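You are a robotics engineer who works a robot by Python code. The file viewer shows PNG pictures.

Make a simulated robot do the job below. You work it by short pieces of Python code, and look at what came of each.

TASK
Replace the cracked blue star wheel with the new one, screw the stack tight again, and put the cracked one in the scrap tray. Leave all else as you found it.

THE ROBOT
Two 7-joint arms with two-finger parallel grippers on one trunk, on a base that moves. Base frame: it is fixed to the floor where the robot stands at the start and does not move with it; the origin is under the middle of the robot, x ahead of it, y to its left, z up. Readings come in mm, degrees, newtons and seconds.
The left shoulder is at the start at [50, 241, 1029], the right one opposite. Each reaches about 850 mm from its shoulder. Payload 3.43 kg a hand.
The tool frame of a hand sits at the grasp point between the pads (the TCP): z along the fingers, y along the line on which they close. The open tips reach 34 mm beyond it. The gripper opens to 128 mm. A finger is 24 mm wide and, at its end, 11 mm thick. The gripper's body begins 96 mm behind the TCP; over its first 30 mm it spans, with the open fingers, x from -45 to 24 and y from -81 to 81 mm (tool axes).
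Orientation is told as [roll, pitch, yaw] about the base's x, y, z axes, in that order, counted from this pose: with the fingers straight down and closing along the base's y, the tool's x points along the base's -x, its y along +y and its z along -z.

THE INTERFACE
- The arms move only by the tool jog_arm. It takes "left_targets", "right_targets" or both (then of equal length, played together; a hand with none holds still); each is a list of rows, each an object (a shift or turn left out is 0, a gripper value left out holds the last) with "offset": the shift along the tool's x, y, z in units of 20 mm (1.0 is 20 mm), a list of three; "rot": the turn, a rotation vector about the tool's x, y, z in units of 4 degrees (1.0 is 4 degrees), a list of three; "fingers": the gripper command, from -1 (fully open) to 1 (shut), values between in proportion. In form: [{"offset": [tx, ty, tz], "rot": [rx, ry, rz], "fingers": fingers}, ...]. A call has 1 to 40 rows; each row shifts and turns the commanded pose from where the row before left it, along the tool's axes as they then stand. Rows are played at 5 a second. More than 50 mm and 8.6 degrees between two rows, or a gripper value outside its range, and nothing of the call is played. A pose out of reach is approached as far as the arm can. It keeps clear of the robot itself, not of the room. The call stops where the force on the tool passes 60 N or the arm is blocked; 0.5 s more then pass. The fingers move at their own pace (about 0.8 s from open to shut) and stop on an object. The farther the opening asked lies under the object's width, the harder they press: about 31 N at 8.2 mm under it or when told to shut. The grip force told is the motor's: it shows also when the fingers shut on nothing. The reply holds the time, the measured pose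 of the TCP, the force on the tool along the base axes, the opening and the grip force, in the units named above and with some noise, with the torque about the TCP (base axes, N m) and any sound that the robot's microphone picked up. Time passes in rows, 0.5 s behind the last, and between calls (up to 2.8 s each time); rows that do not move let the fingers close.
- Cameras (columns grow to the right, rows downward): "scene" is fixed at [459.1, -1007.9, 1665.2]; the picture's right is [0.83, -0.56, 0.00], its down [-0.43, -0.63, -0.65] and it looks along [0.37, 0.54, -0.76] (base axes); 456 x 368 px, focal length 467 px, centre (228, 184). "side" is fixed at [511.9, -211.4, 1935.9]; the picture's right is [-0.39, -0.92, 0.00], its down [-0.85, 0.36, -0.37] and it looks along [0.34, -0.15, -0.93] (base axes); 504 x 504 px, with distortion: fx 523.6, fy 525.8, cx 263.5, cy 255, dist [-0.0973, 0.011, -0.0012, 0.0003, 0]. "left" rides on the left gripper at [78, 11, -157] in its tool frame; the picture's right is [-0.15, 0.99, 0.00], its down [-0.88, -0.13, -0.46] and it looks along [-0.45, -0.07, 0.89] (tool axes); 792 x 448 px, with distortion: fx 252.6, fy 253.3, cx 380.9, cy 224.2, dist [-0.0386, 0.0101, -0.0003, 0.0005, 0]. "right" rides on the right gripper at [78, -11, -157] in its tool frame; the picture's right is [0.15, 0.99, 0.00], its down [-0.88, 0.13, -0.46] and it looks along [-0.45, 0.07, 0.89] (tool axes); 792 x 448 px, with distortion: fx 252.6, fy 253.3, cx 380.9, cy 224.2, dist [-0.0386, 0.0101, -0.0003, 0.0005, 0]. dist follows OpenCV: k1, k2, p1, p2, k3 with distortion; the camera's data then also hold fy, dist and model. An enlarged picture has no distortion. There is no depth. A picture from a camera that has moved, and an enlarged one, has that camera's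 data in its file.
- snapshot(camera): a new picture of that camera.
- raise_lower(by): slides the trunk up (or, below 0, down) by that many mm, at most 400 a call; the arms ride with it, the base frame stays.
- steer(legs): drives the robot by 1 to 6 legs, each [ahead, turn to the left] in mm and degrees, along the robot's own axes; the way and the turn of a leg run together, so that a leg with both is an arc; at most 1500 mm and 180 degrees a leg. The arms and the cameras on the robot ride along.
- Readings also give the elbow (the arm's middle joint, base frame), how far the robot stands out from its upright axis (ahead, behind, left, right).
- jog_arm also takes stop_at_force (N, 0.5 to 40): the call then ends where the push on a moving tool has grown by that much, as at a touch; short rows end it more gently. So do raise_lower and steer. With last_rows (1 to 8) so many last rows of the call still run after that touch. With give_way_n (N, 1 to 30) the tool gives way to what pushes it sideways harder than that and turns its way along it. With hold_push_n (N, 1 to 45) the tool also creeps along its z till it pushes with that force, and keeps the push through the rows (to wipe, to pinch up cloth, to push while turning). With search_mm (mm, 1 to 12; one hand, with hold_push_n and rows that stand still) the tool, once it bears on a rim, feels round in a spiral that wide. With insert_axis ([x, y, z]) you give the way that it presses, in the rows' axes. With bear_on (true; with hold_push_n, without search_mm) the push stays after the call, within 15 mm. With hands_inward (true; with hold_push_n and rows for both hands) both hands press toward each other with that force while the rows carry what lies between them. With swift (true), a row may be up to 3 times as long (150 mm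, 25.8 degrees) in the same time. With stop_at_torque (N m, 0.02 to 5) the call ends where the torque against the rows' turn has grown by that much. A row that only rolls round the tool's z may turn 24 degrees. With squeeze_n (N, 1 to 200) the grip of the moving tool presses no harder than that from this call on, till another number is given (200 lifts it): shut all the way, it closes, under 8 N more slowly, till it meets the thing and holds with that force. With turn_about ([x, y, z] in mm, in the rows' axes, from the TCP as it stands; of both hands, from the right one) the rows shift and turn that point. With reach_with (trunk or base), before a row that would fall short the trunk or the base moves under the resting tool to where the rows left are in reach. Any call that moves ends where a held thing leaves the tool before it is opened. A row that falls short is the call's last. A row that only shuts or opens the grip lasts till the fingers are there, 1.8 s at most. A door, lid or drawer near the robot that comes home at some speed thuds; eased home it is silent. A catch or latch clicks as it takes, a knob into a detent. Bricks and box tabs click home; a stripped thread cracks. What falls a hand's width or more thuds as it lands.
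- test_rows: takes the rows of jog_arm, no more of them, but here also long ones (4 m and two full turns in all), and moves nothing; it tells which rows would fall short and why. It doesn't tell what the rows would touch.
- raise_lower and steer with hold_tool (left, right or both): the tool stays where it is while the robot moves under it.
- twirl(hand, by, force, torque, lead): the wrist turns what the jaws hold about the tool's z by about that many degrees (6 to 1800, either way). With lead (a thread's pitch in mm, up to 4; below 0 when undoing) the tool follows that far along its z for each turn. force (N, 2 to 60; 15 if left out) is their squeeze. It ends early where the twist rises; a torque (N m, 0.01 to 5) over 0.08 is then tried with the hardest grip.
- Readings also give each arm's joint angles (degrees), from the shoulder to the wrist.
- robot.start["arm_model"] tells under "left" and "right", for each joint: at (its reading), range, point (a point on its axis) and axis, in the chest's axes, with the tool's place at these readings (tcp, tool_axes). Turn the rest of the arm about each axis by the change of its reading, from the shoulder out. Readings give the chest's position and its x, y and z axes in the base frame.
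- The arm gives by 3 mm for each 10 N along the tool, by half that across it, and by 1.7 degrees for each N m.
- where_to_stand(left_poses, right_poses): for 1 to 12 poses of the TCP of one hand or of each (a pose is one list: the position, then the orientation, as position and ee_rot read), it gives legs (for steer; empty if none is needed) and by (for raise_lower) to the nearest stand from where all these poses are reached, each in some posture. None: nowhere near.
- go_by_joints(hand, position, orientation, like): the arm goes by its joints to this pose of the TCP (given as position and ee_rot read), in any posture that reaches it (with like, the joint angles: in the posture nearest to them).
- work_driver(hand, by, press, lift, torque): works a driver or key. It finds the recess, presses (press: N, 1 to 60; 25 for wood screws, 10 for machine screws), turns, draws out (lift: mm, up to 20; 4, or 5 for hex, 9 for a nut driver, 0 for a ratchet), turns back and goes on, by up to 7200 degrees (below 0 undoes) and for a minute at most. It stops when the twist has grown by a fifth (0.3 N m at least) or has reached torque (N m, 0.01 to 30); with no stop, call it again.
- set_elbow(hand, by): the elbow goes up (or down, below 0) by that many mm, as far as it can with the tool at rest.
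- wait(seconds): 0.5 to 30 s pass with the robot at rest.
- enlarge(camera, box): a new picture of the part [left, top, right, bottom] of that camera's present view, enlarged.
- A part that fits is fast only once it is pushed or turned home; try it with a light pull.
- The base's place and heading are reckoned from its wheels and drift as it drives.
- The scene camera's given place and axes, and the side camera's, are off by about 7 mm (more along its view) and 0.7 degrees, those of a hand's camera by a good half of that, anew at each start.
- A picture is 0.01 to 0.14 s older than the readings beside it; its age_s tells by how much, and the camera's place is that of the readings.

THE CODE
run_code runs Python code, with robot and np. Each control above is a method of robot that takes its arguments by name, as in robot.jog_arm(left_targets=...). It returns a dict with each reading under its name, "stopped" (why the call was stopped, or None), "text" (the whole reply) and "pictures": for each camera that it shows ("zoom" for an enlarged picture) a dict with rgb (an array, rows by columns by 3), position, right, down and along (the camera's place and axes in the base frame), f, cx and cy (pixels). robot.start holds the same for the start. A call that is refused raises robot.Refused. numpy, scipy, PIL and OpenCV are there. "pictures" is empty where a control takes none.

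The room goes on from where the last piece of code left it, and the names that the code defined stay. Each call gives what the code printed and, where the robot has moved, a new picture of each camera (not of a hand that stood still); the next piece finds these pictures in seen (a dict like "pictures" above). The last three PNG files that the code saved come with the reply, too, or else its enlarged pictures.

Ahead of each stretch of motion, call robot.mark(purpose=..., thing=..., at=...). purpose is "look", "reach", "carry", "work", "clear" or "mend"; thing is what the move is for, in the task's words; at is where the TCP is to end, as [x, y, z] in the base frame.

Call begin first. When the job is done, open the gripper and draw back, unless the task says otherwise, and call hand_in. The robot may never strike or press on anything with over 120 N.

Request:
begin()

```text
The code runs in /workdir/runs/start0.
t: 0.0
left_position: [368.7, 55.4, 1088.7]
left_ee_rot: [0.0, -0.1, 0.1]
left_wrist_force: [-0.5, 0.0, 0.7]
left_moment: [0.03, -0.02, 0.0]
left_grip_width: 128.0
left_grasp_force: 0.1
left_joint angles: [120.6, 17.4, -73.2, 86.3, -59.5, 115.2, -99.7]
left_elbow: [305.7, 317.8, 1188.3]
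right_position: [403.4, -322.7, 1070.8]
right_ee_rot: [0.0, 0.0, 0.0]
right_wrist_force: [-0.3, -1.5, -0.4]
right_moment: [0.0, 0.02, 0.0]
right_grip_width: 128.1
right_grasp_force: 0.0
right_joint angles: [-18.7, 135.3, 40.2, 91.1, -46.6, 99.9, -151.2]
right_elbow: [137.2, -451.2, 1243.1]
trunk travel left (down, up): [-200.0, 201.0]
robot x, y, heading: [4.5, -3.6, 0.1]
stands out: [448.0, 280.0, 382.0, 524.0]
chest position: [-0.5, -0.9, 1029.9]
chest axes: [[1.0, 0.0, 0.0], [0.0, 1.0, 0.0], [0.0, 0.0, 1.0]]
at 0 s; pictures: scene, right, left, side
```

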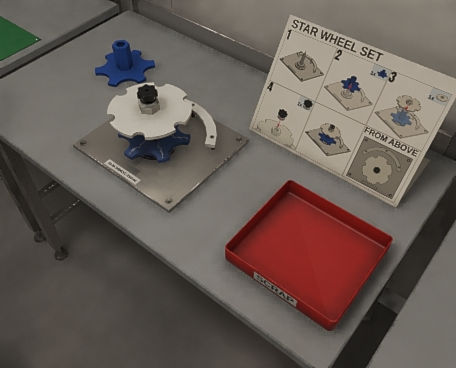

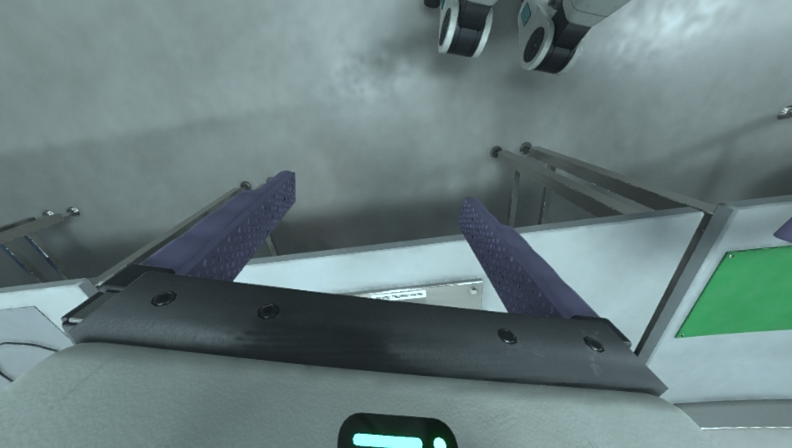

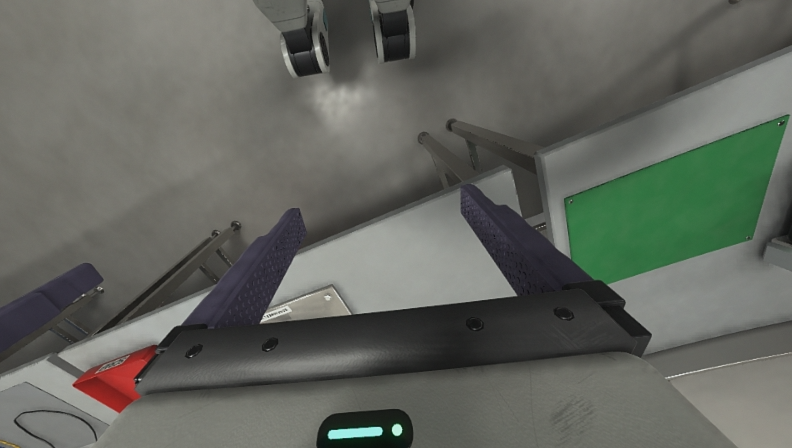

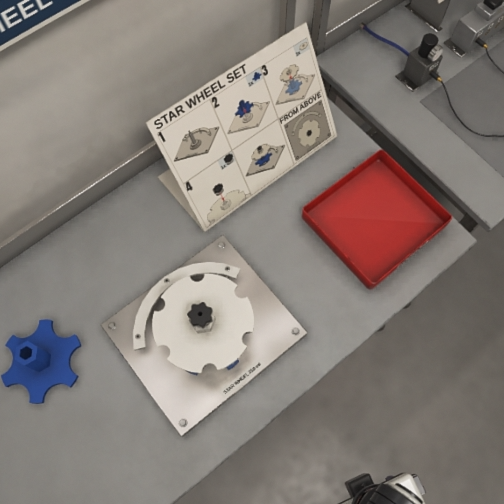

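```python
from PIL import Image
import cv2
def save(p,name):
    Image.fromarray(p['rgb']).save(name)
def enl(cam,box,name):
    r=robot.enlarge(camera=cam,box=box)
    p=r['pictures']['zoom']; save(p,name); return p
z1=enl('scene',[245,5,456,215],'a.png')
z2=enl('scene',[70,60,250,215],'b.png')
z3=enl('side',[100,230,310,440],'c.png')
print(z1['rgb'].shape,{k:v for k,v in z1.items() if k!='rgb'})
print(robot.start.keys())
print(robot.start['arm_model'])
for c,p in robot.start['pictures'].items(): print(c,{k:v for k,v in p.items() if k!='rgb'})
```

```text
(368, 456, 3) {'position': array([  459.1, -1007.9,  1665.2]), 'right': array([ 0.8255, -0.5644,  0.    ]), 'down': array([-0.4287, -0.6271, -0.6504]), 'along': array([ 0.3671,  0.5369, -0.7596]), 'f': 818.0, 'cx': 56.5, 'cy': 313.7, 'age_s': 0.117}
dict_keys(['stopped', 'text', 't', 'left_position', 'left_ee_rot', 'left_wrist_force', 'left_moment', 'left_grip_width', 'left_grasp_force', 'left_joint angles', 'left_elbow', 'right_position', 'right_ee_rot', 'right_wrist_force', 'right_moment', 'right_grip_width', 'right_grasp_force', 'right_joint angles', 'right_elbow', 'trunk travel left (down, up)', 'robot x, y, heading', 'stands out', 'chest position', 'chest axes', 'pictures', 'arm_model'])
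{'left': {'at': [120.64, 17.44, -73.23, 86.32, -59.51, 115.16, -99.68], 'range': [[-66.0, 170.0], [-23.0, 147.0], [-147.0, 147.0], [2.0, 144.0], [-164.0, 164.0], [-115.0, 115.0], [-172.0, 172.0]], 'point': [[50.0, 176.7, 0.0], [50.0, 241.1, 0.0], [126.3, 269.0, 45.2], [306.5, 315.8, 158.6], [337.4, 237.3, 208.6], [368.4, 55.2, 295.2], [368.5, 55.2, 240.2]], 'axis': [[0.0, -1.0, 0.0], [-0.5096, 0.0, 0.8604], [-0.8209, -0.2996, -0.4862], [0.5623, -0.2752, -0.7798], [-0.1523, 0.8924, -0.4248], [0.9857, 0.1685, 0.0006], [-0.0005, -0.0005, 1.0]], 'slides': [False, False, False, False, False, False, False], 'tcp': [368.5, 55.3, 59.2], 'tool_axes': [[-1.0, -0.0005, -0.0005], [-0.0005, 1.0, 0.0005], [0.0005, 0.0005, -1.0]]}, 'right': {'at': [-18.69, 135.34, 40.25, 91.11, -46.59, 99.92, -151.23], 'range': [[-66.0, 170.0], [-23.0, 147.0], [-147.0, 147.0], [2.0, 144.0], [-164.0, 164.0], [-115.0, 115.0], [-172.0, 172.0]], 'point': [[50.0, -176.8, 0.0], [50.0, -241.2, 0.0], [71.2, -306.5, 62.7], [138.0, -449.9, 212.6], [225.8, -418.3, 242.7], [402.1, -321.8, 277.9], [402.1, -321.8, 222.9]], 'axis': [[0.0, -1.0, 0.0], [-0.9473, 0.0, 0.3204], [0.2279, -0.7029, 0.6738], [-0.4401, 0.5429, 0.7152], [0.8639, 0.4731, 0.1726], [-0.4802, 0.8771, -0.0005], [0.0004, -0.0003, -1.0]], 'slides': [False, False, False, False, False, False, False], 'tcp': [402.2, -321.9, 41.9], 'tool_axes': [[-1.0, 0.0013, -0.0004], [0.0013, 1.0, -0.0003], [0.0004, -0.0003, -1.0]]}}
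scene {'position': array([  459.1, -1007.9,  1665.2]), 'right': array([ 0.8255, -0.5644,  0.    ]), 'down': array([-0.4287, -0.6271, -0.6504]), 'along': array([ 0.3671,  0.5369, -0.7596]), 'f': 466.8, 'cx': 228.0, 'cy': 184.0, 'age_s': 0.117}
right {'position': array([ 323.5, -334.3, 1227.6]), 'right': array([-1.445e-01,  9.895e-01,  5.000e-04]), 'down': array([0.8806, 0.1285, 0.4561]), 'along': array([ 0.4513,  0.0663, -0.8899]), 'f': 252.6, 'cx': 380.9, 'cy': 224.2, 'fy': 253.3, 'dist': array([-0.0386,  0.0101, -0.0003,  0.0005,  0.    ]), 'model': 'radial', 'age_s': 0.016}
left {'position': array([ 291.7,   67. , 1246.6]), 'right': array([ 1.479e-01,  9.890e-01, -5.000e-04]), 'down': array([ 0.8801, -0.1314,  0.4562]), 'along': array([ 0.4512, -0.068 , -0.8898]), 'f': 252.6, 'cx': 380.9, 'cy': 224.2, 'fy': 253.3, 'dist': array([-0.0386,  0.0101, -0.0003,  0.0005,  0.    ]), 'model': 'radial', 'age_s': 0.022}
side {'position': array([ 511.9, -211.4, 1935.9]), 'right': array([-0.3931, -0.9195,  0.    ]), 'down': array([-0.8526,  0.3645, -0.3745]), 'along': array([ 0.3444, -0.1472, -0.9272]), 'f': 523.6, 'cx': 263.5, 'cy': 255.0, 'fy': 525.8, 'dist': array([-0.0973,  0.011 , -0.0012,  0.0003,  0.    ]), 'model': 'radial', 'age_s': 0.116}
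at 0 s; pictures: a.png, b.png, c.png
```

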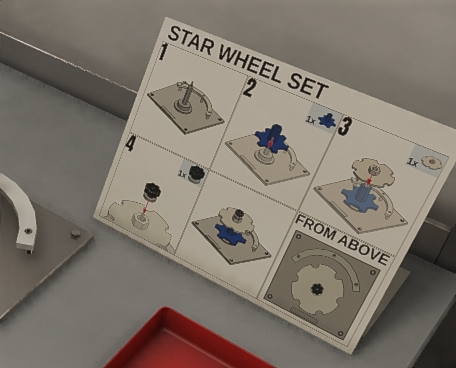

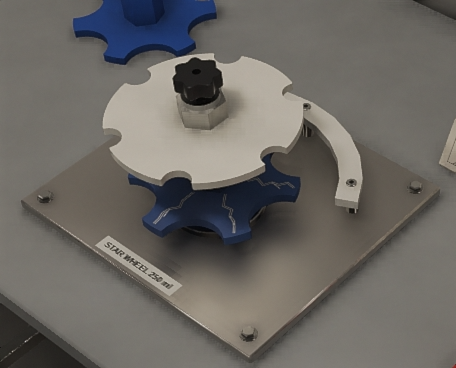

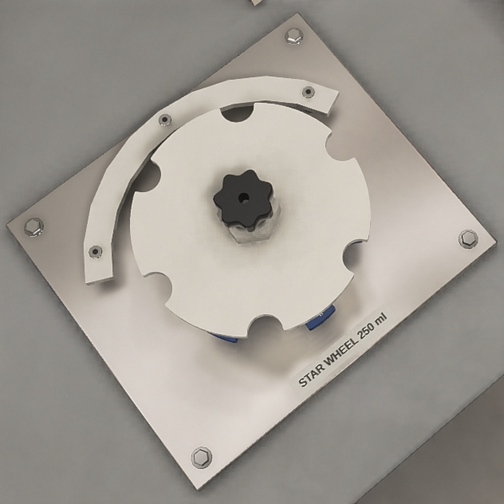

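```python
def enl(cam,box,name,up=2):
    r=robot.enlarge(camera=cam,box=box)
    p=r['pictures']['zoom']
    im=Image.fromarray(p['rgb']); im=im.resize((im.width*up,im.height*up),Image.LANCZOS); im.save(name); return p
z1=enl('scene',[265,35,385,125],'a.png')
z2=enl('scene',[350,75,456,200],'b.png')
z3=enl('scene',[248,85,368,175],'c.png')
```

```text
at 0 s; pictures: a.png, b.png, c.png
```

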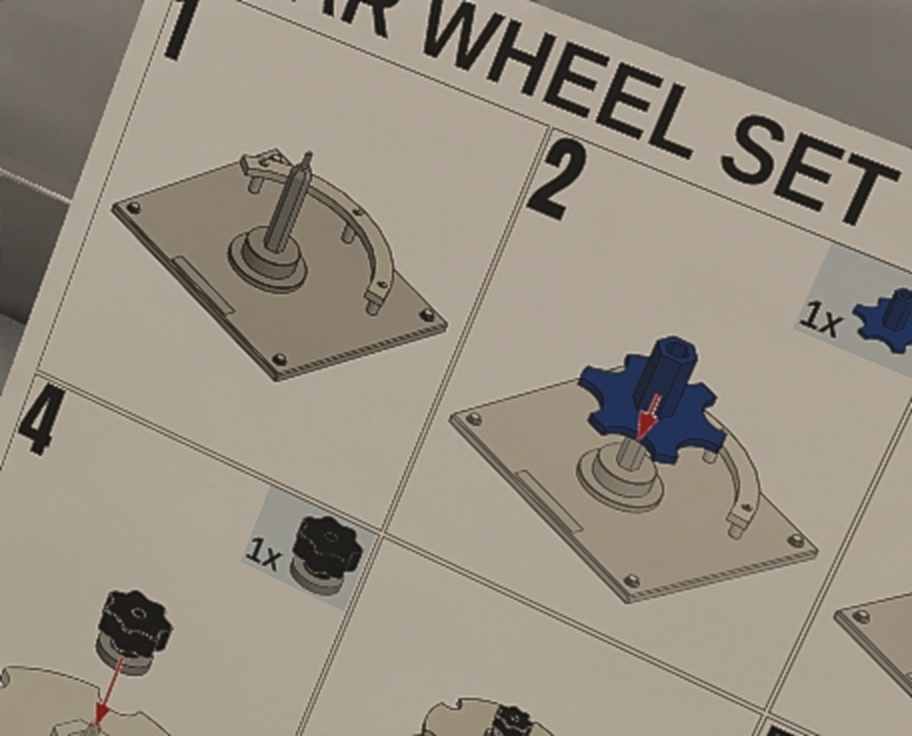

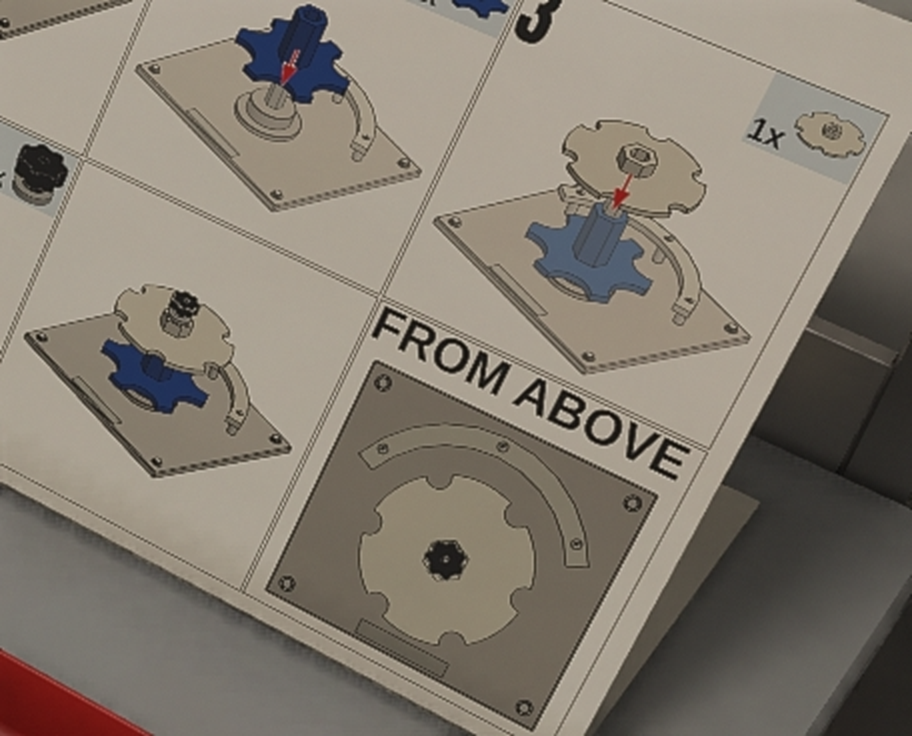

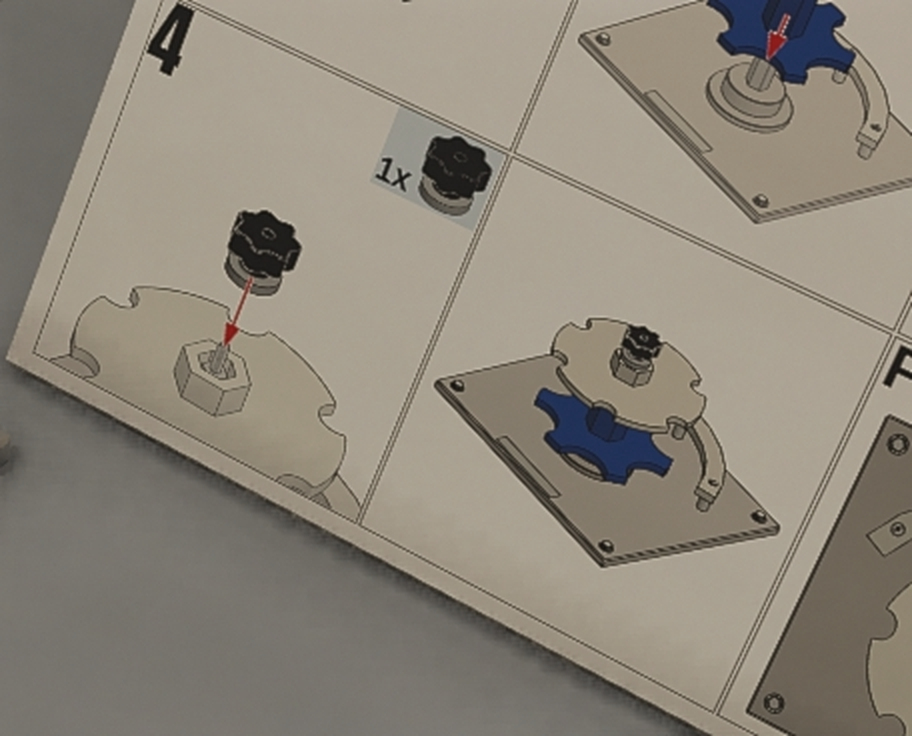

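```python
nS=enl('scene',[85,30,165,95],'a.png')
nT=enl('side',[0,312,96,408],'b.png')
sS=enl('scene',[100,75,210,170],'c.png')
for p in (nS,nT,sS): print({k:v for k,v in p.items() if k!='rgb'},p['rgb'].shape)
```

```text
{'position': array([  459.1, -1007.9,  1665.2]), 'right': array([ 0.8255, -0.5644,  0.    ]), 'down': array([-0.4287, -0.6271, -0.6504]), 'along': array([ 0.3671,  0.5369, -0.7596]), 'f': 2642.8, 'cx': 811.1, 'cy': 871.9, 'age_s': 0.117} (368, 456, 3)
{'position': array([ 511.9, -211.4, 1935.9]), 'right': array([-0.3931, -0.9195,  0.    ]), 'down': array([-0.8526,  0.3645, -0.3745]), 'along': array([ 0.3444, -0.1472, -0.9272]), 'f': 2545.7, 'cx': 1327.9, 'cy': -272.3, 'age_s': 0.116} (504, 504, 3)
{'position': array([  459.1, -1007.9,  1665.2]), 'right': array([ 0.8255, -0.5644,  0.    ]), 'down': array([-0.4287, -0.6271, -0.6504]), 'along': array([ 0.3671,  0.5369, -0.7596]), 'f': 1808.2, 'cx': 510.8, 'cy': 422.2, 'age_s': 0.117} (368, 456, 3)
at 0 s; pictures: a.png, b.png, c.png
```

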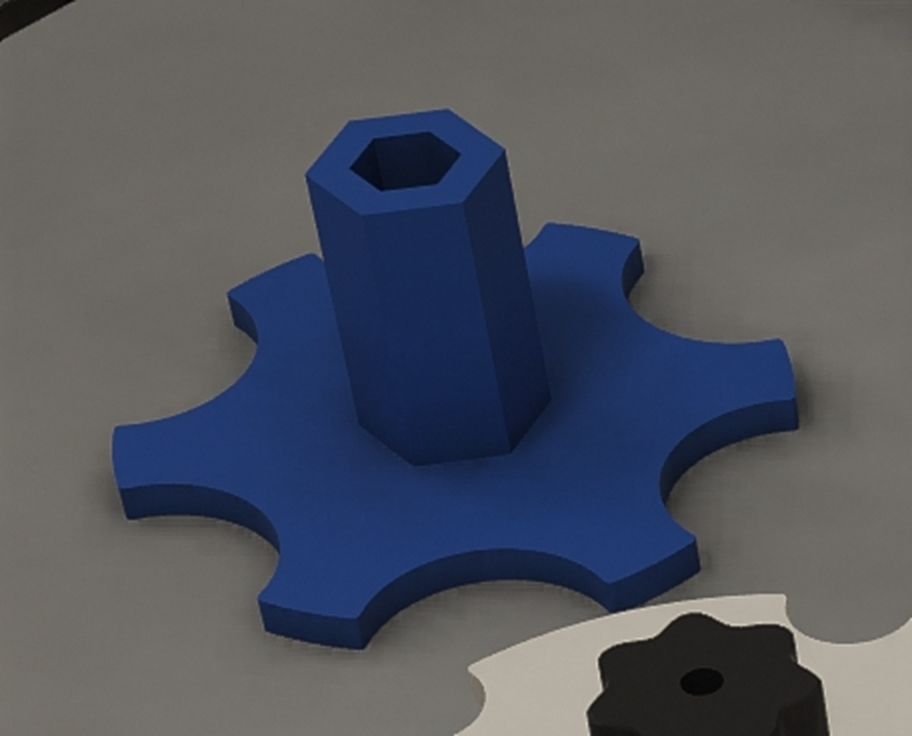

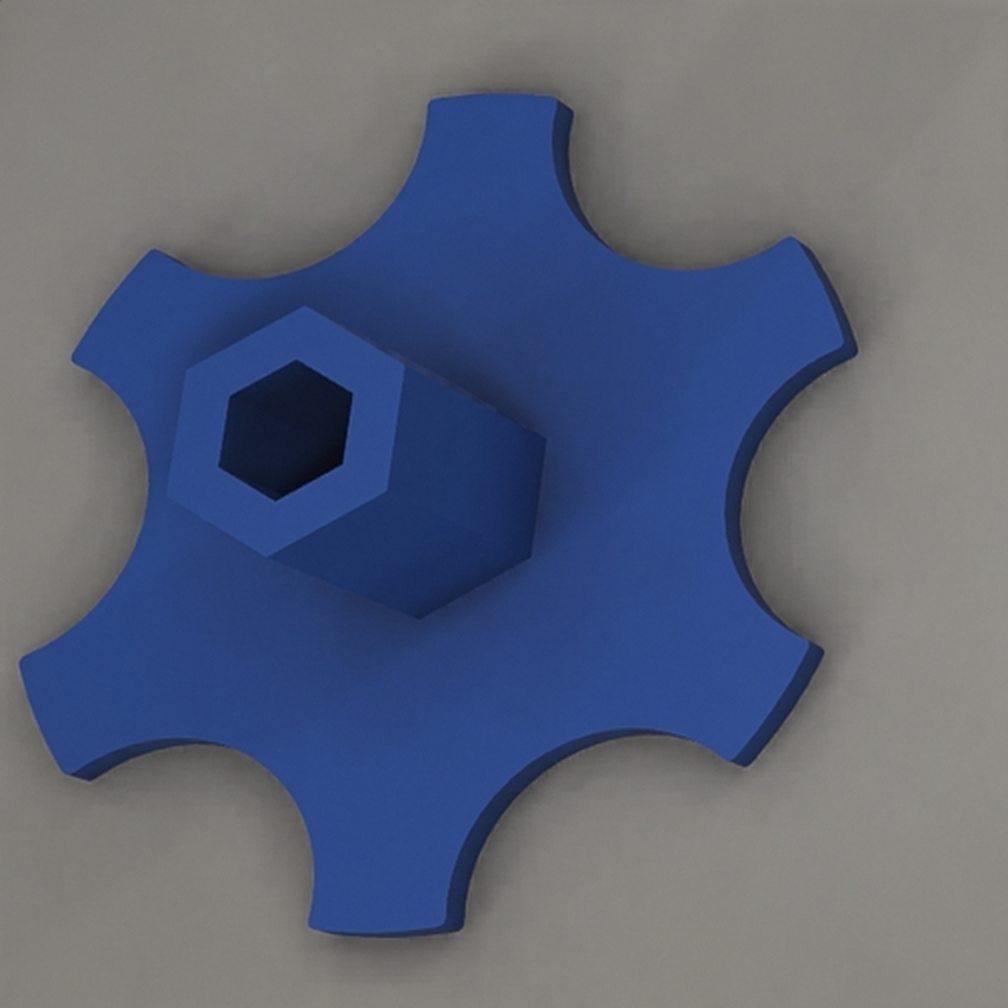

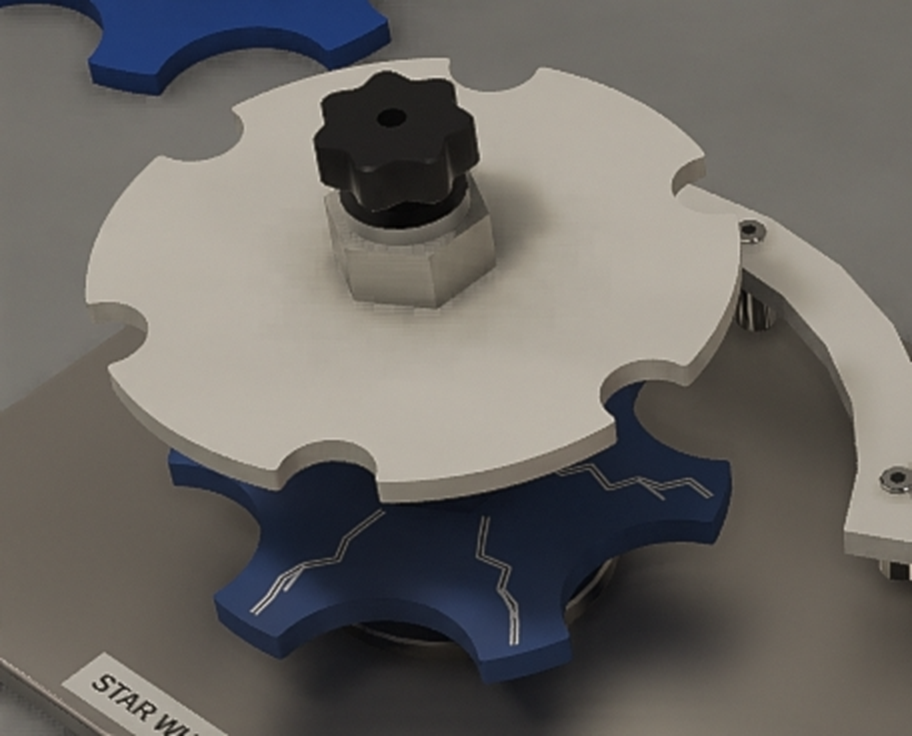

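```python
def ray(p,u,v):
    x=(u-p['cx'])/p['f']; y=(v-p['cy'])/p.get('fy',p['f'])
    if 'dist' in p and p['dist'] is not None:
        K=np.array([[p['f'],0,p['cx']],[0,p.get('fy',p['f']),p['cy']],[0,0,1]],float)
        x,y=cv2.undistortPoints(np.array([[[u,v]]],float),K,np.array(p['dist'],float))[0,0]
    d=np.array(p['right'])*x+np.array(p['down'])*y+np.array(p['along'])
    return np.array(p['position'],float),d/np.linalg.norm(d)
def tri(*rs):
    A=np.zeros((3,3));b=np.zeros(3)
    for o,d in rs:
        M=np.eye(3)-np.outer(d,d);A+=M;b+=M@o
    X=np.linalg.solve(A,b)
    return X,[float(np.linalg.norm(np.cross(X-o,d))) for o,d in rs]
def onz(p,u,v,z):
    o,d=ray(p,u,v); return o+d*(z-o[2])/d[2]
def proj(p,X):
    X=np.atleast_2d(np.array(X,float))-p['position']
    c=np.stack([X@p['right'],X@p['down'],X@p['along']],1)
    K=np.array([[p['f'],0,p['cx']],[0,p.get('fy',p['f']),p['cy']],[0,0,1]],float)
    uv,_=cv2.projectPoints(c,np.zeros(3),np.zeros(3),K,np.array(p.get('dist',np.zeros(5)),float))
    return uv[:,0]
kS=enl('scene',[120,75,180,123],'a.png')
kT=enl('side',[165,280,240,355],'b.png')
pT=enl('side',[95,225,315,445],'c.png')
pS=enl('scene',[65,70,255,220],'d.png')
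# new wheel hub top corners
cs=[(305,176),(350,121),(448,109),(505,149),(464,203),(363,215)]
ct=[(168,497),(186,369),(305,306),(404,366),(387,491),(267,556)]
for sh in range(6):
    out=[tri(ray(nS,a[0]/2,a[1]/2),ray(nT,ct[(i+sh)%6][0]/2,ct[(i+sh)%6][1]/2)) for i,a in enumerate(cs)]
    print(sh,[(np.round(o[0]).tolist(),round(o[1][0],1)) for o in out])
```

```text
0 [([873.0, 182.0, 888.0], 16.3), ([885.0, 164.0, 912.0], 19.6), ([893.0, 135.0, 922.0], 11.3), ([889.0, 123.0, 911.0], 0.5), ([878.0, 140.0, 889.0], 4.6), ([870.0, 170.0, 876.0], 4.0)]
1 [([879.0, 167.0, 901.0], 28.3), ([876.0, 131.0, 934.0], 22.6), ([878.0, 116.0, 933.0], 3.2), ([881.0, 134.0, 902.0], 12.5), ([886.0, 173.0, 866.0], 8.4), ([885.0, 191.0, 864.0], 12.4)]
2 [([871.0, 134.0, 924.0], 31.0), ([862.0, 113.0, 943.0], 14.4), ([870.0, 128.0, 923.0], 8.5), ([890.0, 167.0, 880.0], 16.5), ([903.0, 195.0, 852.0], 0.1), ([892.0, 176.0, 878.0], 24.8)]
3 [([857.0, 116.0, 933.0], 22.6), ([855.0, 126.0, 932.0], 2.9), ([878.0, 160.0, 902.0], 12.3), ([907.0, 189.0, 866.0], 8.4), ([910.0, 181.0, 864.0], 12.6), ([883.0, 142.0, 902.0], 27.7)]
4 [([850.0, 130.0, 921.0], 11.2), ([863.0, 158.0, 911.0], 0.5), ([894.0, 181.0, 889.0], 4.3), ([914.0, 177.0, 877.0], 4.2), ([901.0, 147.0, 888.0], 15.9), ([869.0, 124.0, 911.0], 19.1)]
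5 [([858.0, 162.0, 899.0], 7.9), ([878.0, 178.0, 899.0], 7.6), ([902.0, 168.0, 900.0], 8.0), ([905.0, 143.0, 900.0], 7.7), ([885.0, 127.0, 899.0], 7.4), ([862.0, 137.0, 900.0], 7.4)]
at 0 s; pictures: b.png, c.png, d.png
```

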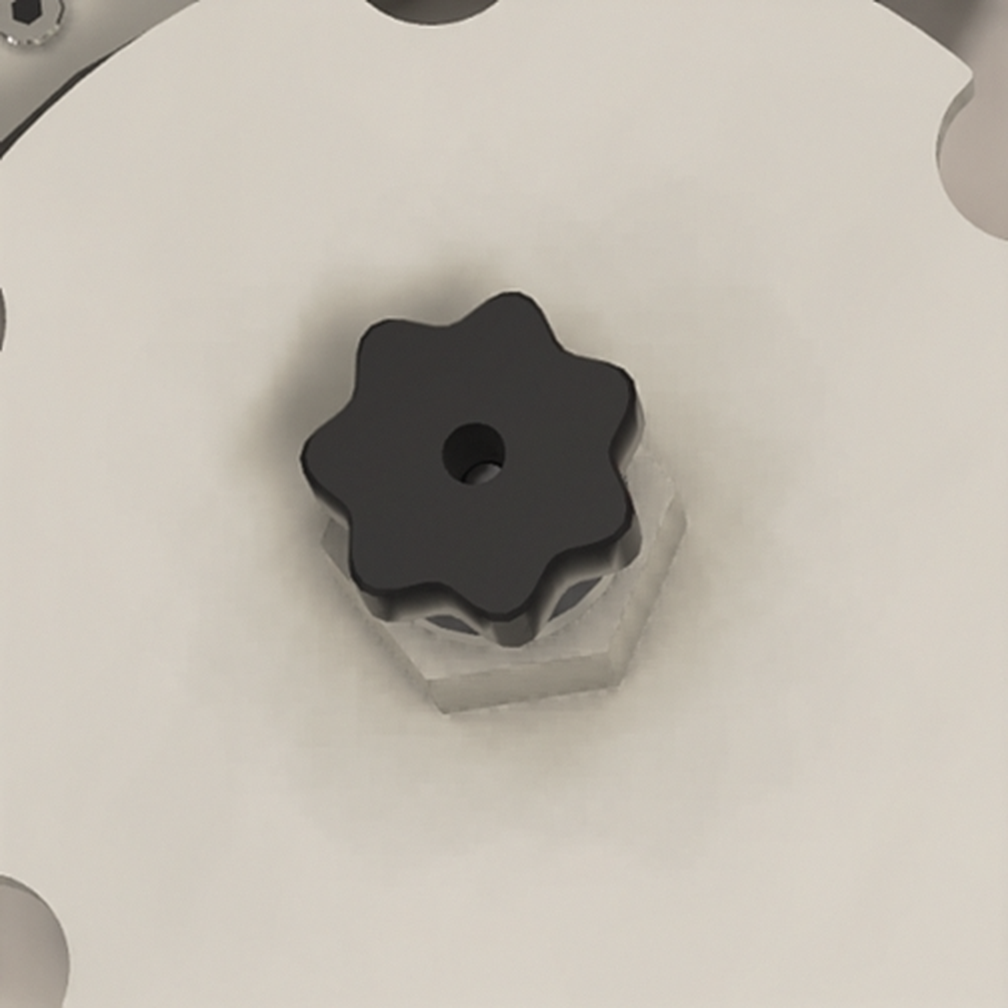

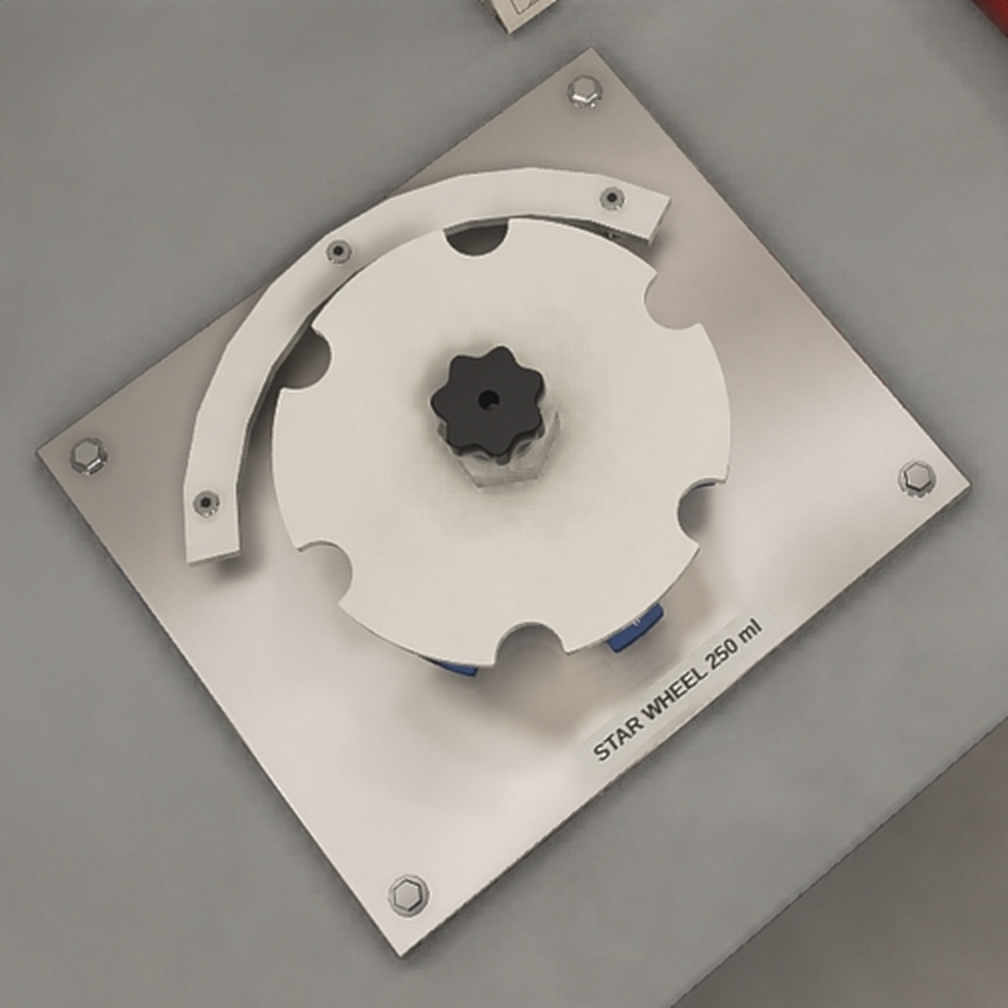

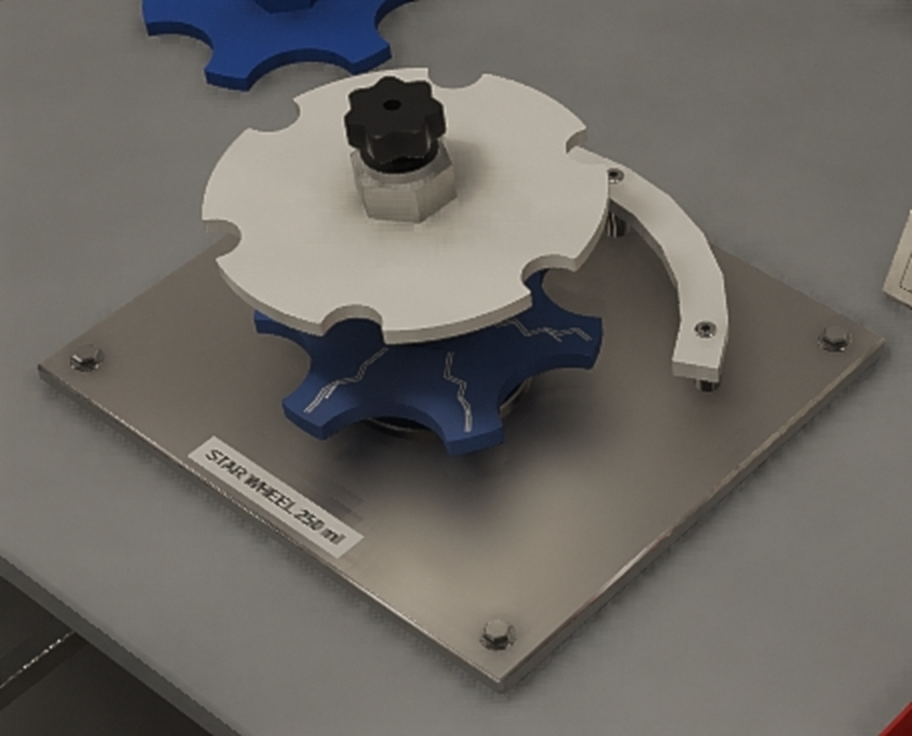

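View /workdir/runs/start0/a.png

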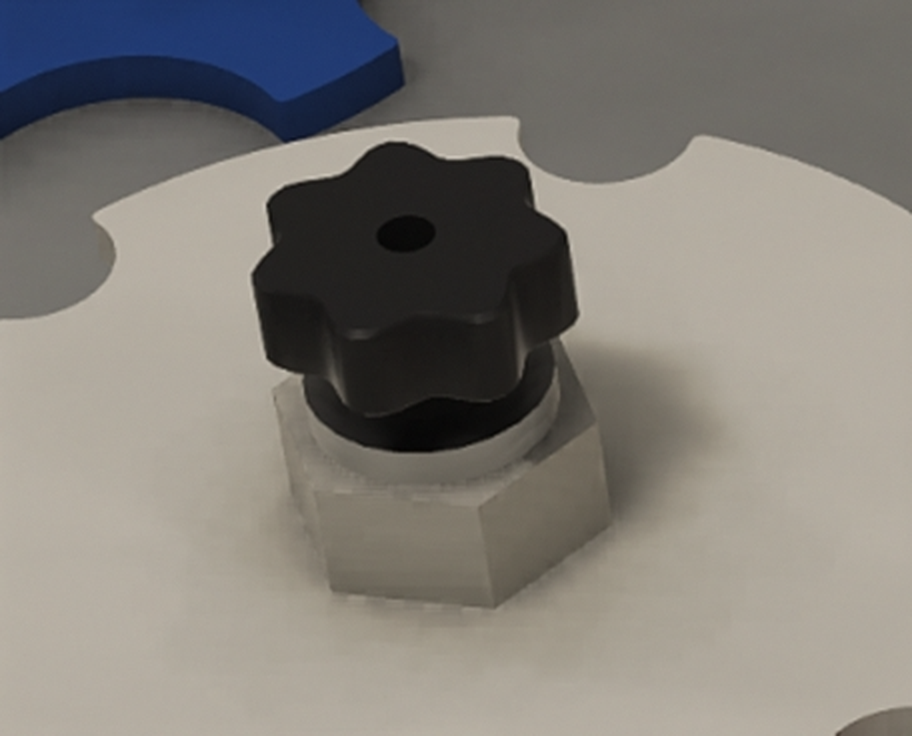

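```python
np.set_printoptions(precision=1,suppress=True,linewidth=200)
def T2(pa,a,pb,b,s=2): 
    X,e=tri(ray(pa,a[0]/s,a[1]/s),ray(pb,b[0]/s,b[1]/s)); return X,np.round(e,1)
print('bolt NL',T2(pS,(86,355),pT,(407,893)))
print('bolt NR',T2(pS,(497,630),pT,(917,476)))
print('bolt FR',T2(pS,(834,334),pT,(585,88)))
print('knob top',T2(kS,(406,233),kT,(473,454)))
print('gs1',T2(pS,(706,328),pT,(611,198)))
print('gs2',T2(pS,(614,175),pT,(338,251)))
print('plate NL',T2(pS,(38,366),pT,(400,955)))
print('plate NR',T2(pS,(501,683),pT,(970,485)))
print('plate FR',T2(pS,(885,340),pT,(590,46)))
print('hex top a',T2(kS,(480,505),kT,(675,500)),T2(kS,(313,490),kT,(610,652)),T2(kS,(273,392),kT,(428,680)))
print('hex bot a',T2(kS,(494,607),kT,(688,525)),T2(kS,(332,591),kT,(620,685)))
hl=enl('left',[230,255,380,340],'a.png',1)
hr=enl('right',[350,250,510,340],'b.png',1)
```

```text
bolt NL (array([643.6, -90.2, 827.6]), array([6.7, 6.7]))
bolt NR (array([ 728.6, -380.1,  831.1]), array([5., 5.]))
bolt FR (array([ 977.6, -306.9,  834.1]), array([5.6, 5.6]))
knob top (array([ 791.2, -205.1, 1003.1]), array([5.6, 5.6]))
gs1 (array([ 904.6, -294.5,  867.6]), array([5.2, 5.2]))
gs2 (array([ 930.3, -163.7,  867.1]), array([6., 6.]))
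plate NL (array([620.4, -77.8, 822.2]), array([6.8, 6.8]))
plate NR (array([ 716.5, -403.1,  823. ]), array([4.6, 4.6]))
plate FR (array([1002.7, -318.7,  825.2]), array([5.3, 5.3]))
hex top a (array([ 784.9, -229.1,  969.8]), array([4.5, 4.5])) (array([ 766.6, -212.6,  970.5]), array([5.6, 5.6])) (array([ 772.9, -187.5,  969.6]), array([5.8, 5.8]))
hex bot a (array([ 785.3, -229.8,  950.6]), array([5.5, 5.5])) (array([ 766.9, -212.2,  950.3]), array([5.6, 5.6]))
at 0 s; pictures: a.png, b.png
```

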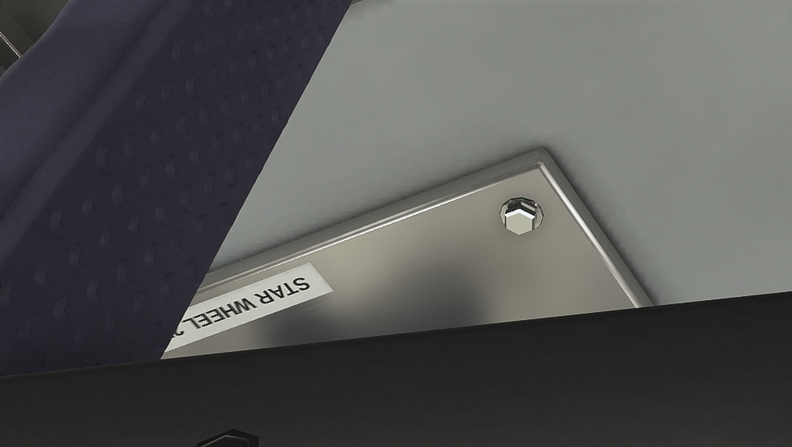

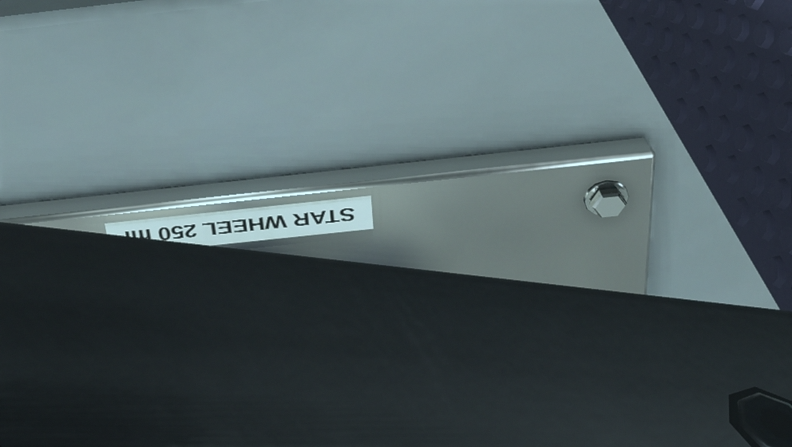

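```python
rs=[ray(hl,519,221),ray(hr,609,204),ray(pS,43,355/2),ray(pT,407/2,893/2)]
print(tri(*rs[:2])); print(tri(*rs)); print(tri(rs[0],rs[1],rs[2])); print(tri(rs[0],rs[1],rs[3]))
S=robot.start['pictures']['scene']; Tt=robot.start['pictures']['side']
# tray rim
for a,b in [((225,247),(372,287)),((291,179),(303,210)),((393,236),(381,150)),((334,323),(451,219))]:
    print('tray',T2(S,a,Tt,b,1))
print('table corner',T2(S,(458,158),Tt,(381,150),1))
for uv in [(172,503),(475,240),(330,370),(0,268),(160,172),(330,95)]:
    print('table side',uv,onz(Tt,*uv,815))
for uv in [(0,136),(130,12),(0,78),(300,365),(335,362),(455,160)]:
    print('table scene',uv,onz(S,*uv,815))
for uv in [(205,230),(338,137),(159,176)]:
    print('card',uv,onz(Tt,*uv,815))
print('card top',T2(S,(290,14),Tt,(147,120),1))
# new wheel
print('new hub base',T2(nS,(415,465),nT,(531,557)),T2(nS,(511,452),nT,(546,438)))
print('new tooth',T2(nS,(120,488),nT,(446,924)),T2(nS,(127,518),nT,(462,930)))
print('old tooth',T2(sS,(216,600),pT,(612,648)),T2(sS,(277,636),pT,(661,613)))
print('white', T2(sS,(87,303),pT,(494,665)),T2(sS,(108,368),pT,(566,652)),T2(sS,(276,470),pT,(698,545)),T2(sS,(378,481),pT,(724,480)))
P=np.array([onz(nT,u/2,v/2,900) for u,v in ct]); c=P.mean(0); print(c,np.linalg.norm(P-c,axis=1),np.degrees(np.arctan2(*(P-c)[:,1::-1].T)))
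P=np.array([onz(nS,u/2,v/2,900) for u,v in cs]); c=P.mean(0); print(c,np.linalg.norm(P-c,axis=1),np.degrees(np.arctan2(*(P-c)[:,1::-1].T)))
P=np.array([onz(nT,u/2,v/2,900) for u,v in [(219,467),(229,396),(296,359),(353,392),(343,464),(276,501)]]); c=P.mean(0); print(c,np.linalg.norm(P-c,axis=1),np.degrees(np.arctan2(*(P-c)[:,1::-1].T)))
wt=[(444,230),(510,218),(657,270),(701,323),(724,480),(698,545),(566,652),(494,665),(339,605),(297,548),(280,388),(312,326)]
P=np.array([onz(pT,u/2,v/2,950) for u,v in wt]); c=P.mean(0); print(c,np.linalg.norm(P-c,axis=1),np.degrees(np.arctan2(*(P-c)[:,1::-1].T)))
```

```text
(array([644.6, -99.6, 845.6]), [4.541329051796954, 4.541329051796908])
(array([643.6, -98. , 842.4]), [7.651780683338153, 1.924291101946219, 10.675886737160065, 7.367588173989286])
(array([ 640.2, -101.4,  845. ]), [8.726023848037402, 0.8188477910340343, 8.19500246487851])
(array([646.8, -96.9, 844.2]), [4.914928704371682, 5.534903220787242, 4.5923546661427395])
tray (array([ 750.8, -571.4,  853.9]), array([0.7, 0.7]))
tray (array([ 976.3, -508.6,  861.4]), array([1., 1.]))
tray (array([1048.5, -750.3,  864. ]), array([0.7, 0.7]))
tray (array([ 824.1, -818.8,  852.9]), array([1.2, 1.2]))
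table corner (array([1049.2, -730.7, 1028.8]), array([85., 85.]))
table side (172, 503) [513.6 -14.6 815. ]
table side (475, 240) [ 765.8 -865.8  815. ]
table side (330, 370) [ 630.  -416.2  815. ]
table side (0, 268) [1140.7  192.   815. ]
table side (160, 172) [1232.6 -240.1  815. ]
table side (330, 95) [1279.1 -731.8  815. ]
table scene (0, 136) [468.9  68.5 815. ]
table scene (130, 12) [1034.3  441.6  815. ]
table scene (0, 78) [544.2 319.  815. ]
table scene (300, 365) [ 734.9 -834.2  815. ]
table scene (335, 362) [ 790.6 -865.8  815. ]
table scene (455, 160) [1384.7 -662.9  815. ]
card (205, 230) [1040.6 -287.4  815. ]
card (338, 137) [1151.2 -691.8  815. ]
card (159, 176) [1222.7 -234.1  815. ]
card top (array([1167.1, -244.7, 1090.9]), array([8.5, 8.5]))
new hub base (array([861.9, 137.2, 822.9]), array([7.4, 7.4])) (array([885.5, 127.6, 823.3]), array([7.6, 7.6]))
new tooth (array([793.7, 173.2, 821.7]), array([7.6, 7.6])) (array([793.7, 173.8, 811.8]), array([7.6, 7.6]))
old tooth (array([ 703.6, -215.3,  861.1]), array([5.9, 5.9])) (array([ 710.5, -241.8,  862.8]), array([4.7, 4.7]))
white (array([ 700.6, -167.3,  948.9]), array([5.6, 5.6])) (array([ 693.8, -196.7,  948.4]), array([5.7, 5.7])) (array([ 714.1, -264.4,  949. ]), array([5.2, 5.2])) (array([ 735.8, -285.3,  949.4]), array([5., 5.]))
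[889.5 152.1 900. ] [25.5 25.9 25.6 25.5 25.7 25.4] [  98.9   37.9  -21.8  -82.  -141.8  158.1]
[872.8 149.5 900. ] [25.6 25.4 25.3 25.3 25.5 24.9] [ 160.1   98.4   38.9  -21.   -80.9 -141.4]
[889.6 152.1 900. ] [14.5 14.6 14.5 14.5 14.6 14.5] [  98.6   38.7  -21.2  -81.2 -141.8  158.8]
[ 797.2 -205.9  950. ] [97.8 98.8 99.  98.7 98.  97.9 98.3 98.7 98.5 98.2 99.4 98.2] [  -5.3  -22.7  -64.5  -82.9 -125.2 -142.8  175.   157.4  115.4   97.3   55.1   37.4]
at 0 s; pictures: none, as the robot has not moved
```

```python
L=[[790,-208,995,0,0,16.4],[790,-208,1100,0,0,16.4],[790,-208,935,0,0,16.4],[881,148,895,0,0,-21.4],[881,148,1000,0,0,-21.4],[645,75,870,0,0,16.4]]
Rr=[[790,-208,1020,0,0,16.4],[790,-208,1100,0,0,16.4],[790,-208,935,0,0,16.4],[890,-660,900,0,0,16.4],[890,-660,1000,0,0,16.4],[760,-480,870,0,0,16.4]]
r=robot.where_to_stand(left_poses=L,right_poses=Rr); print(r['text'])
a=enl('right',[380,0,700,180],'a.png',1)
b=enl('right',[150,100,750,330],'b.png',1)
c=enl('scene',[0,130,300,368],'c.png',2)
R0=robot.start['pictures']['right']; L0=robot.start['pictures']['left']
print(T2(R0,(463,55),L0,(306,76),1),T2(R0,(545,71),L0,(395,61),1))
for uv in [(496,152),(526,148),(246,186),(272,180)]: print(onz(R0,*uv,0))
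```

```text
legs: [[0.0, -21.8], [403.9, 0.0], [0.0, 21.8]]
by: 200.0
(array([ 203.6, -133.5,  443.3]), array([7.8, 7.8])) (array([200.2, 117.8, 407.4]), array([9.9, 9.9]))
[481.5 248.3   0. ]
[441.1 385.7   0. ]
[ 828.9 -958.6    0. ]
[ 778.  -823.4    0. ]
at 0 s; pictures: scene, side, a.png, b.png, c.png
```

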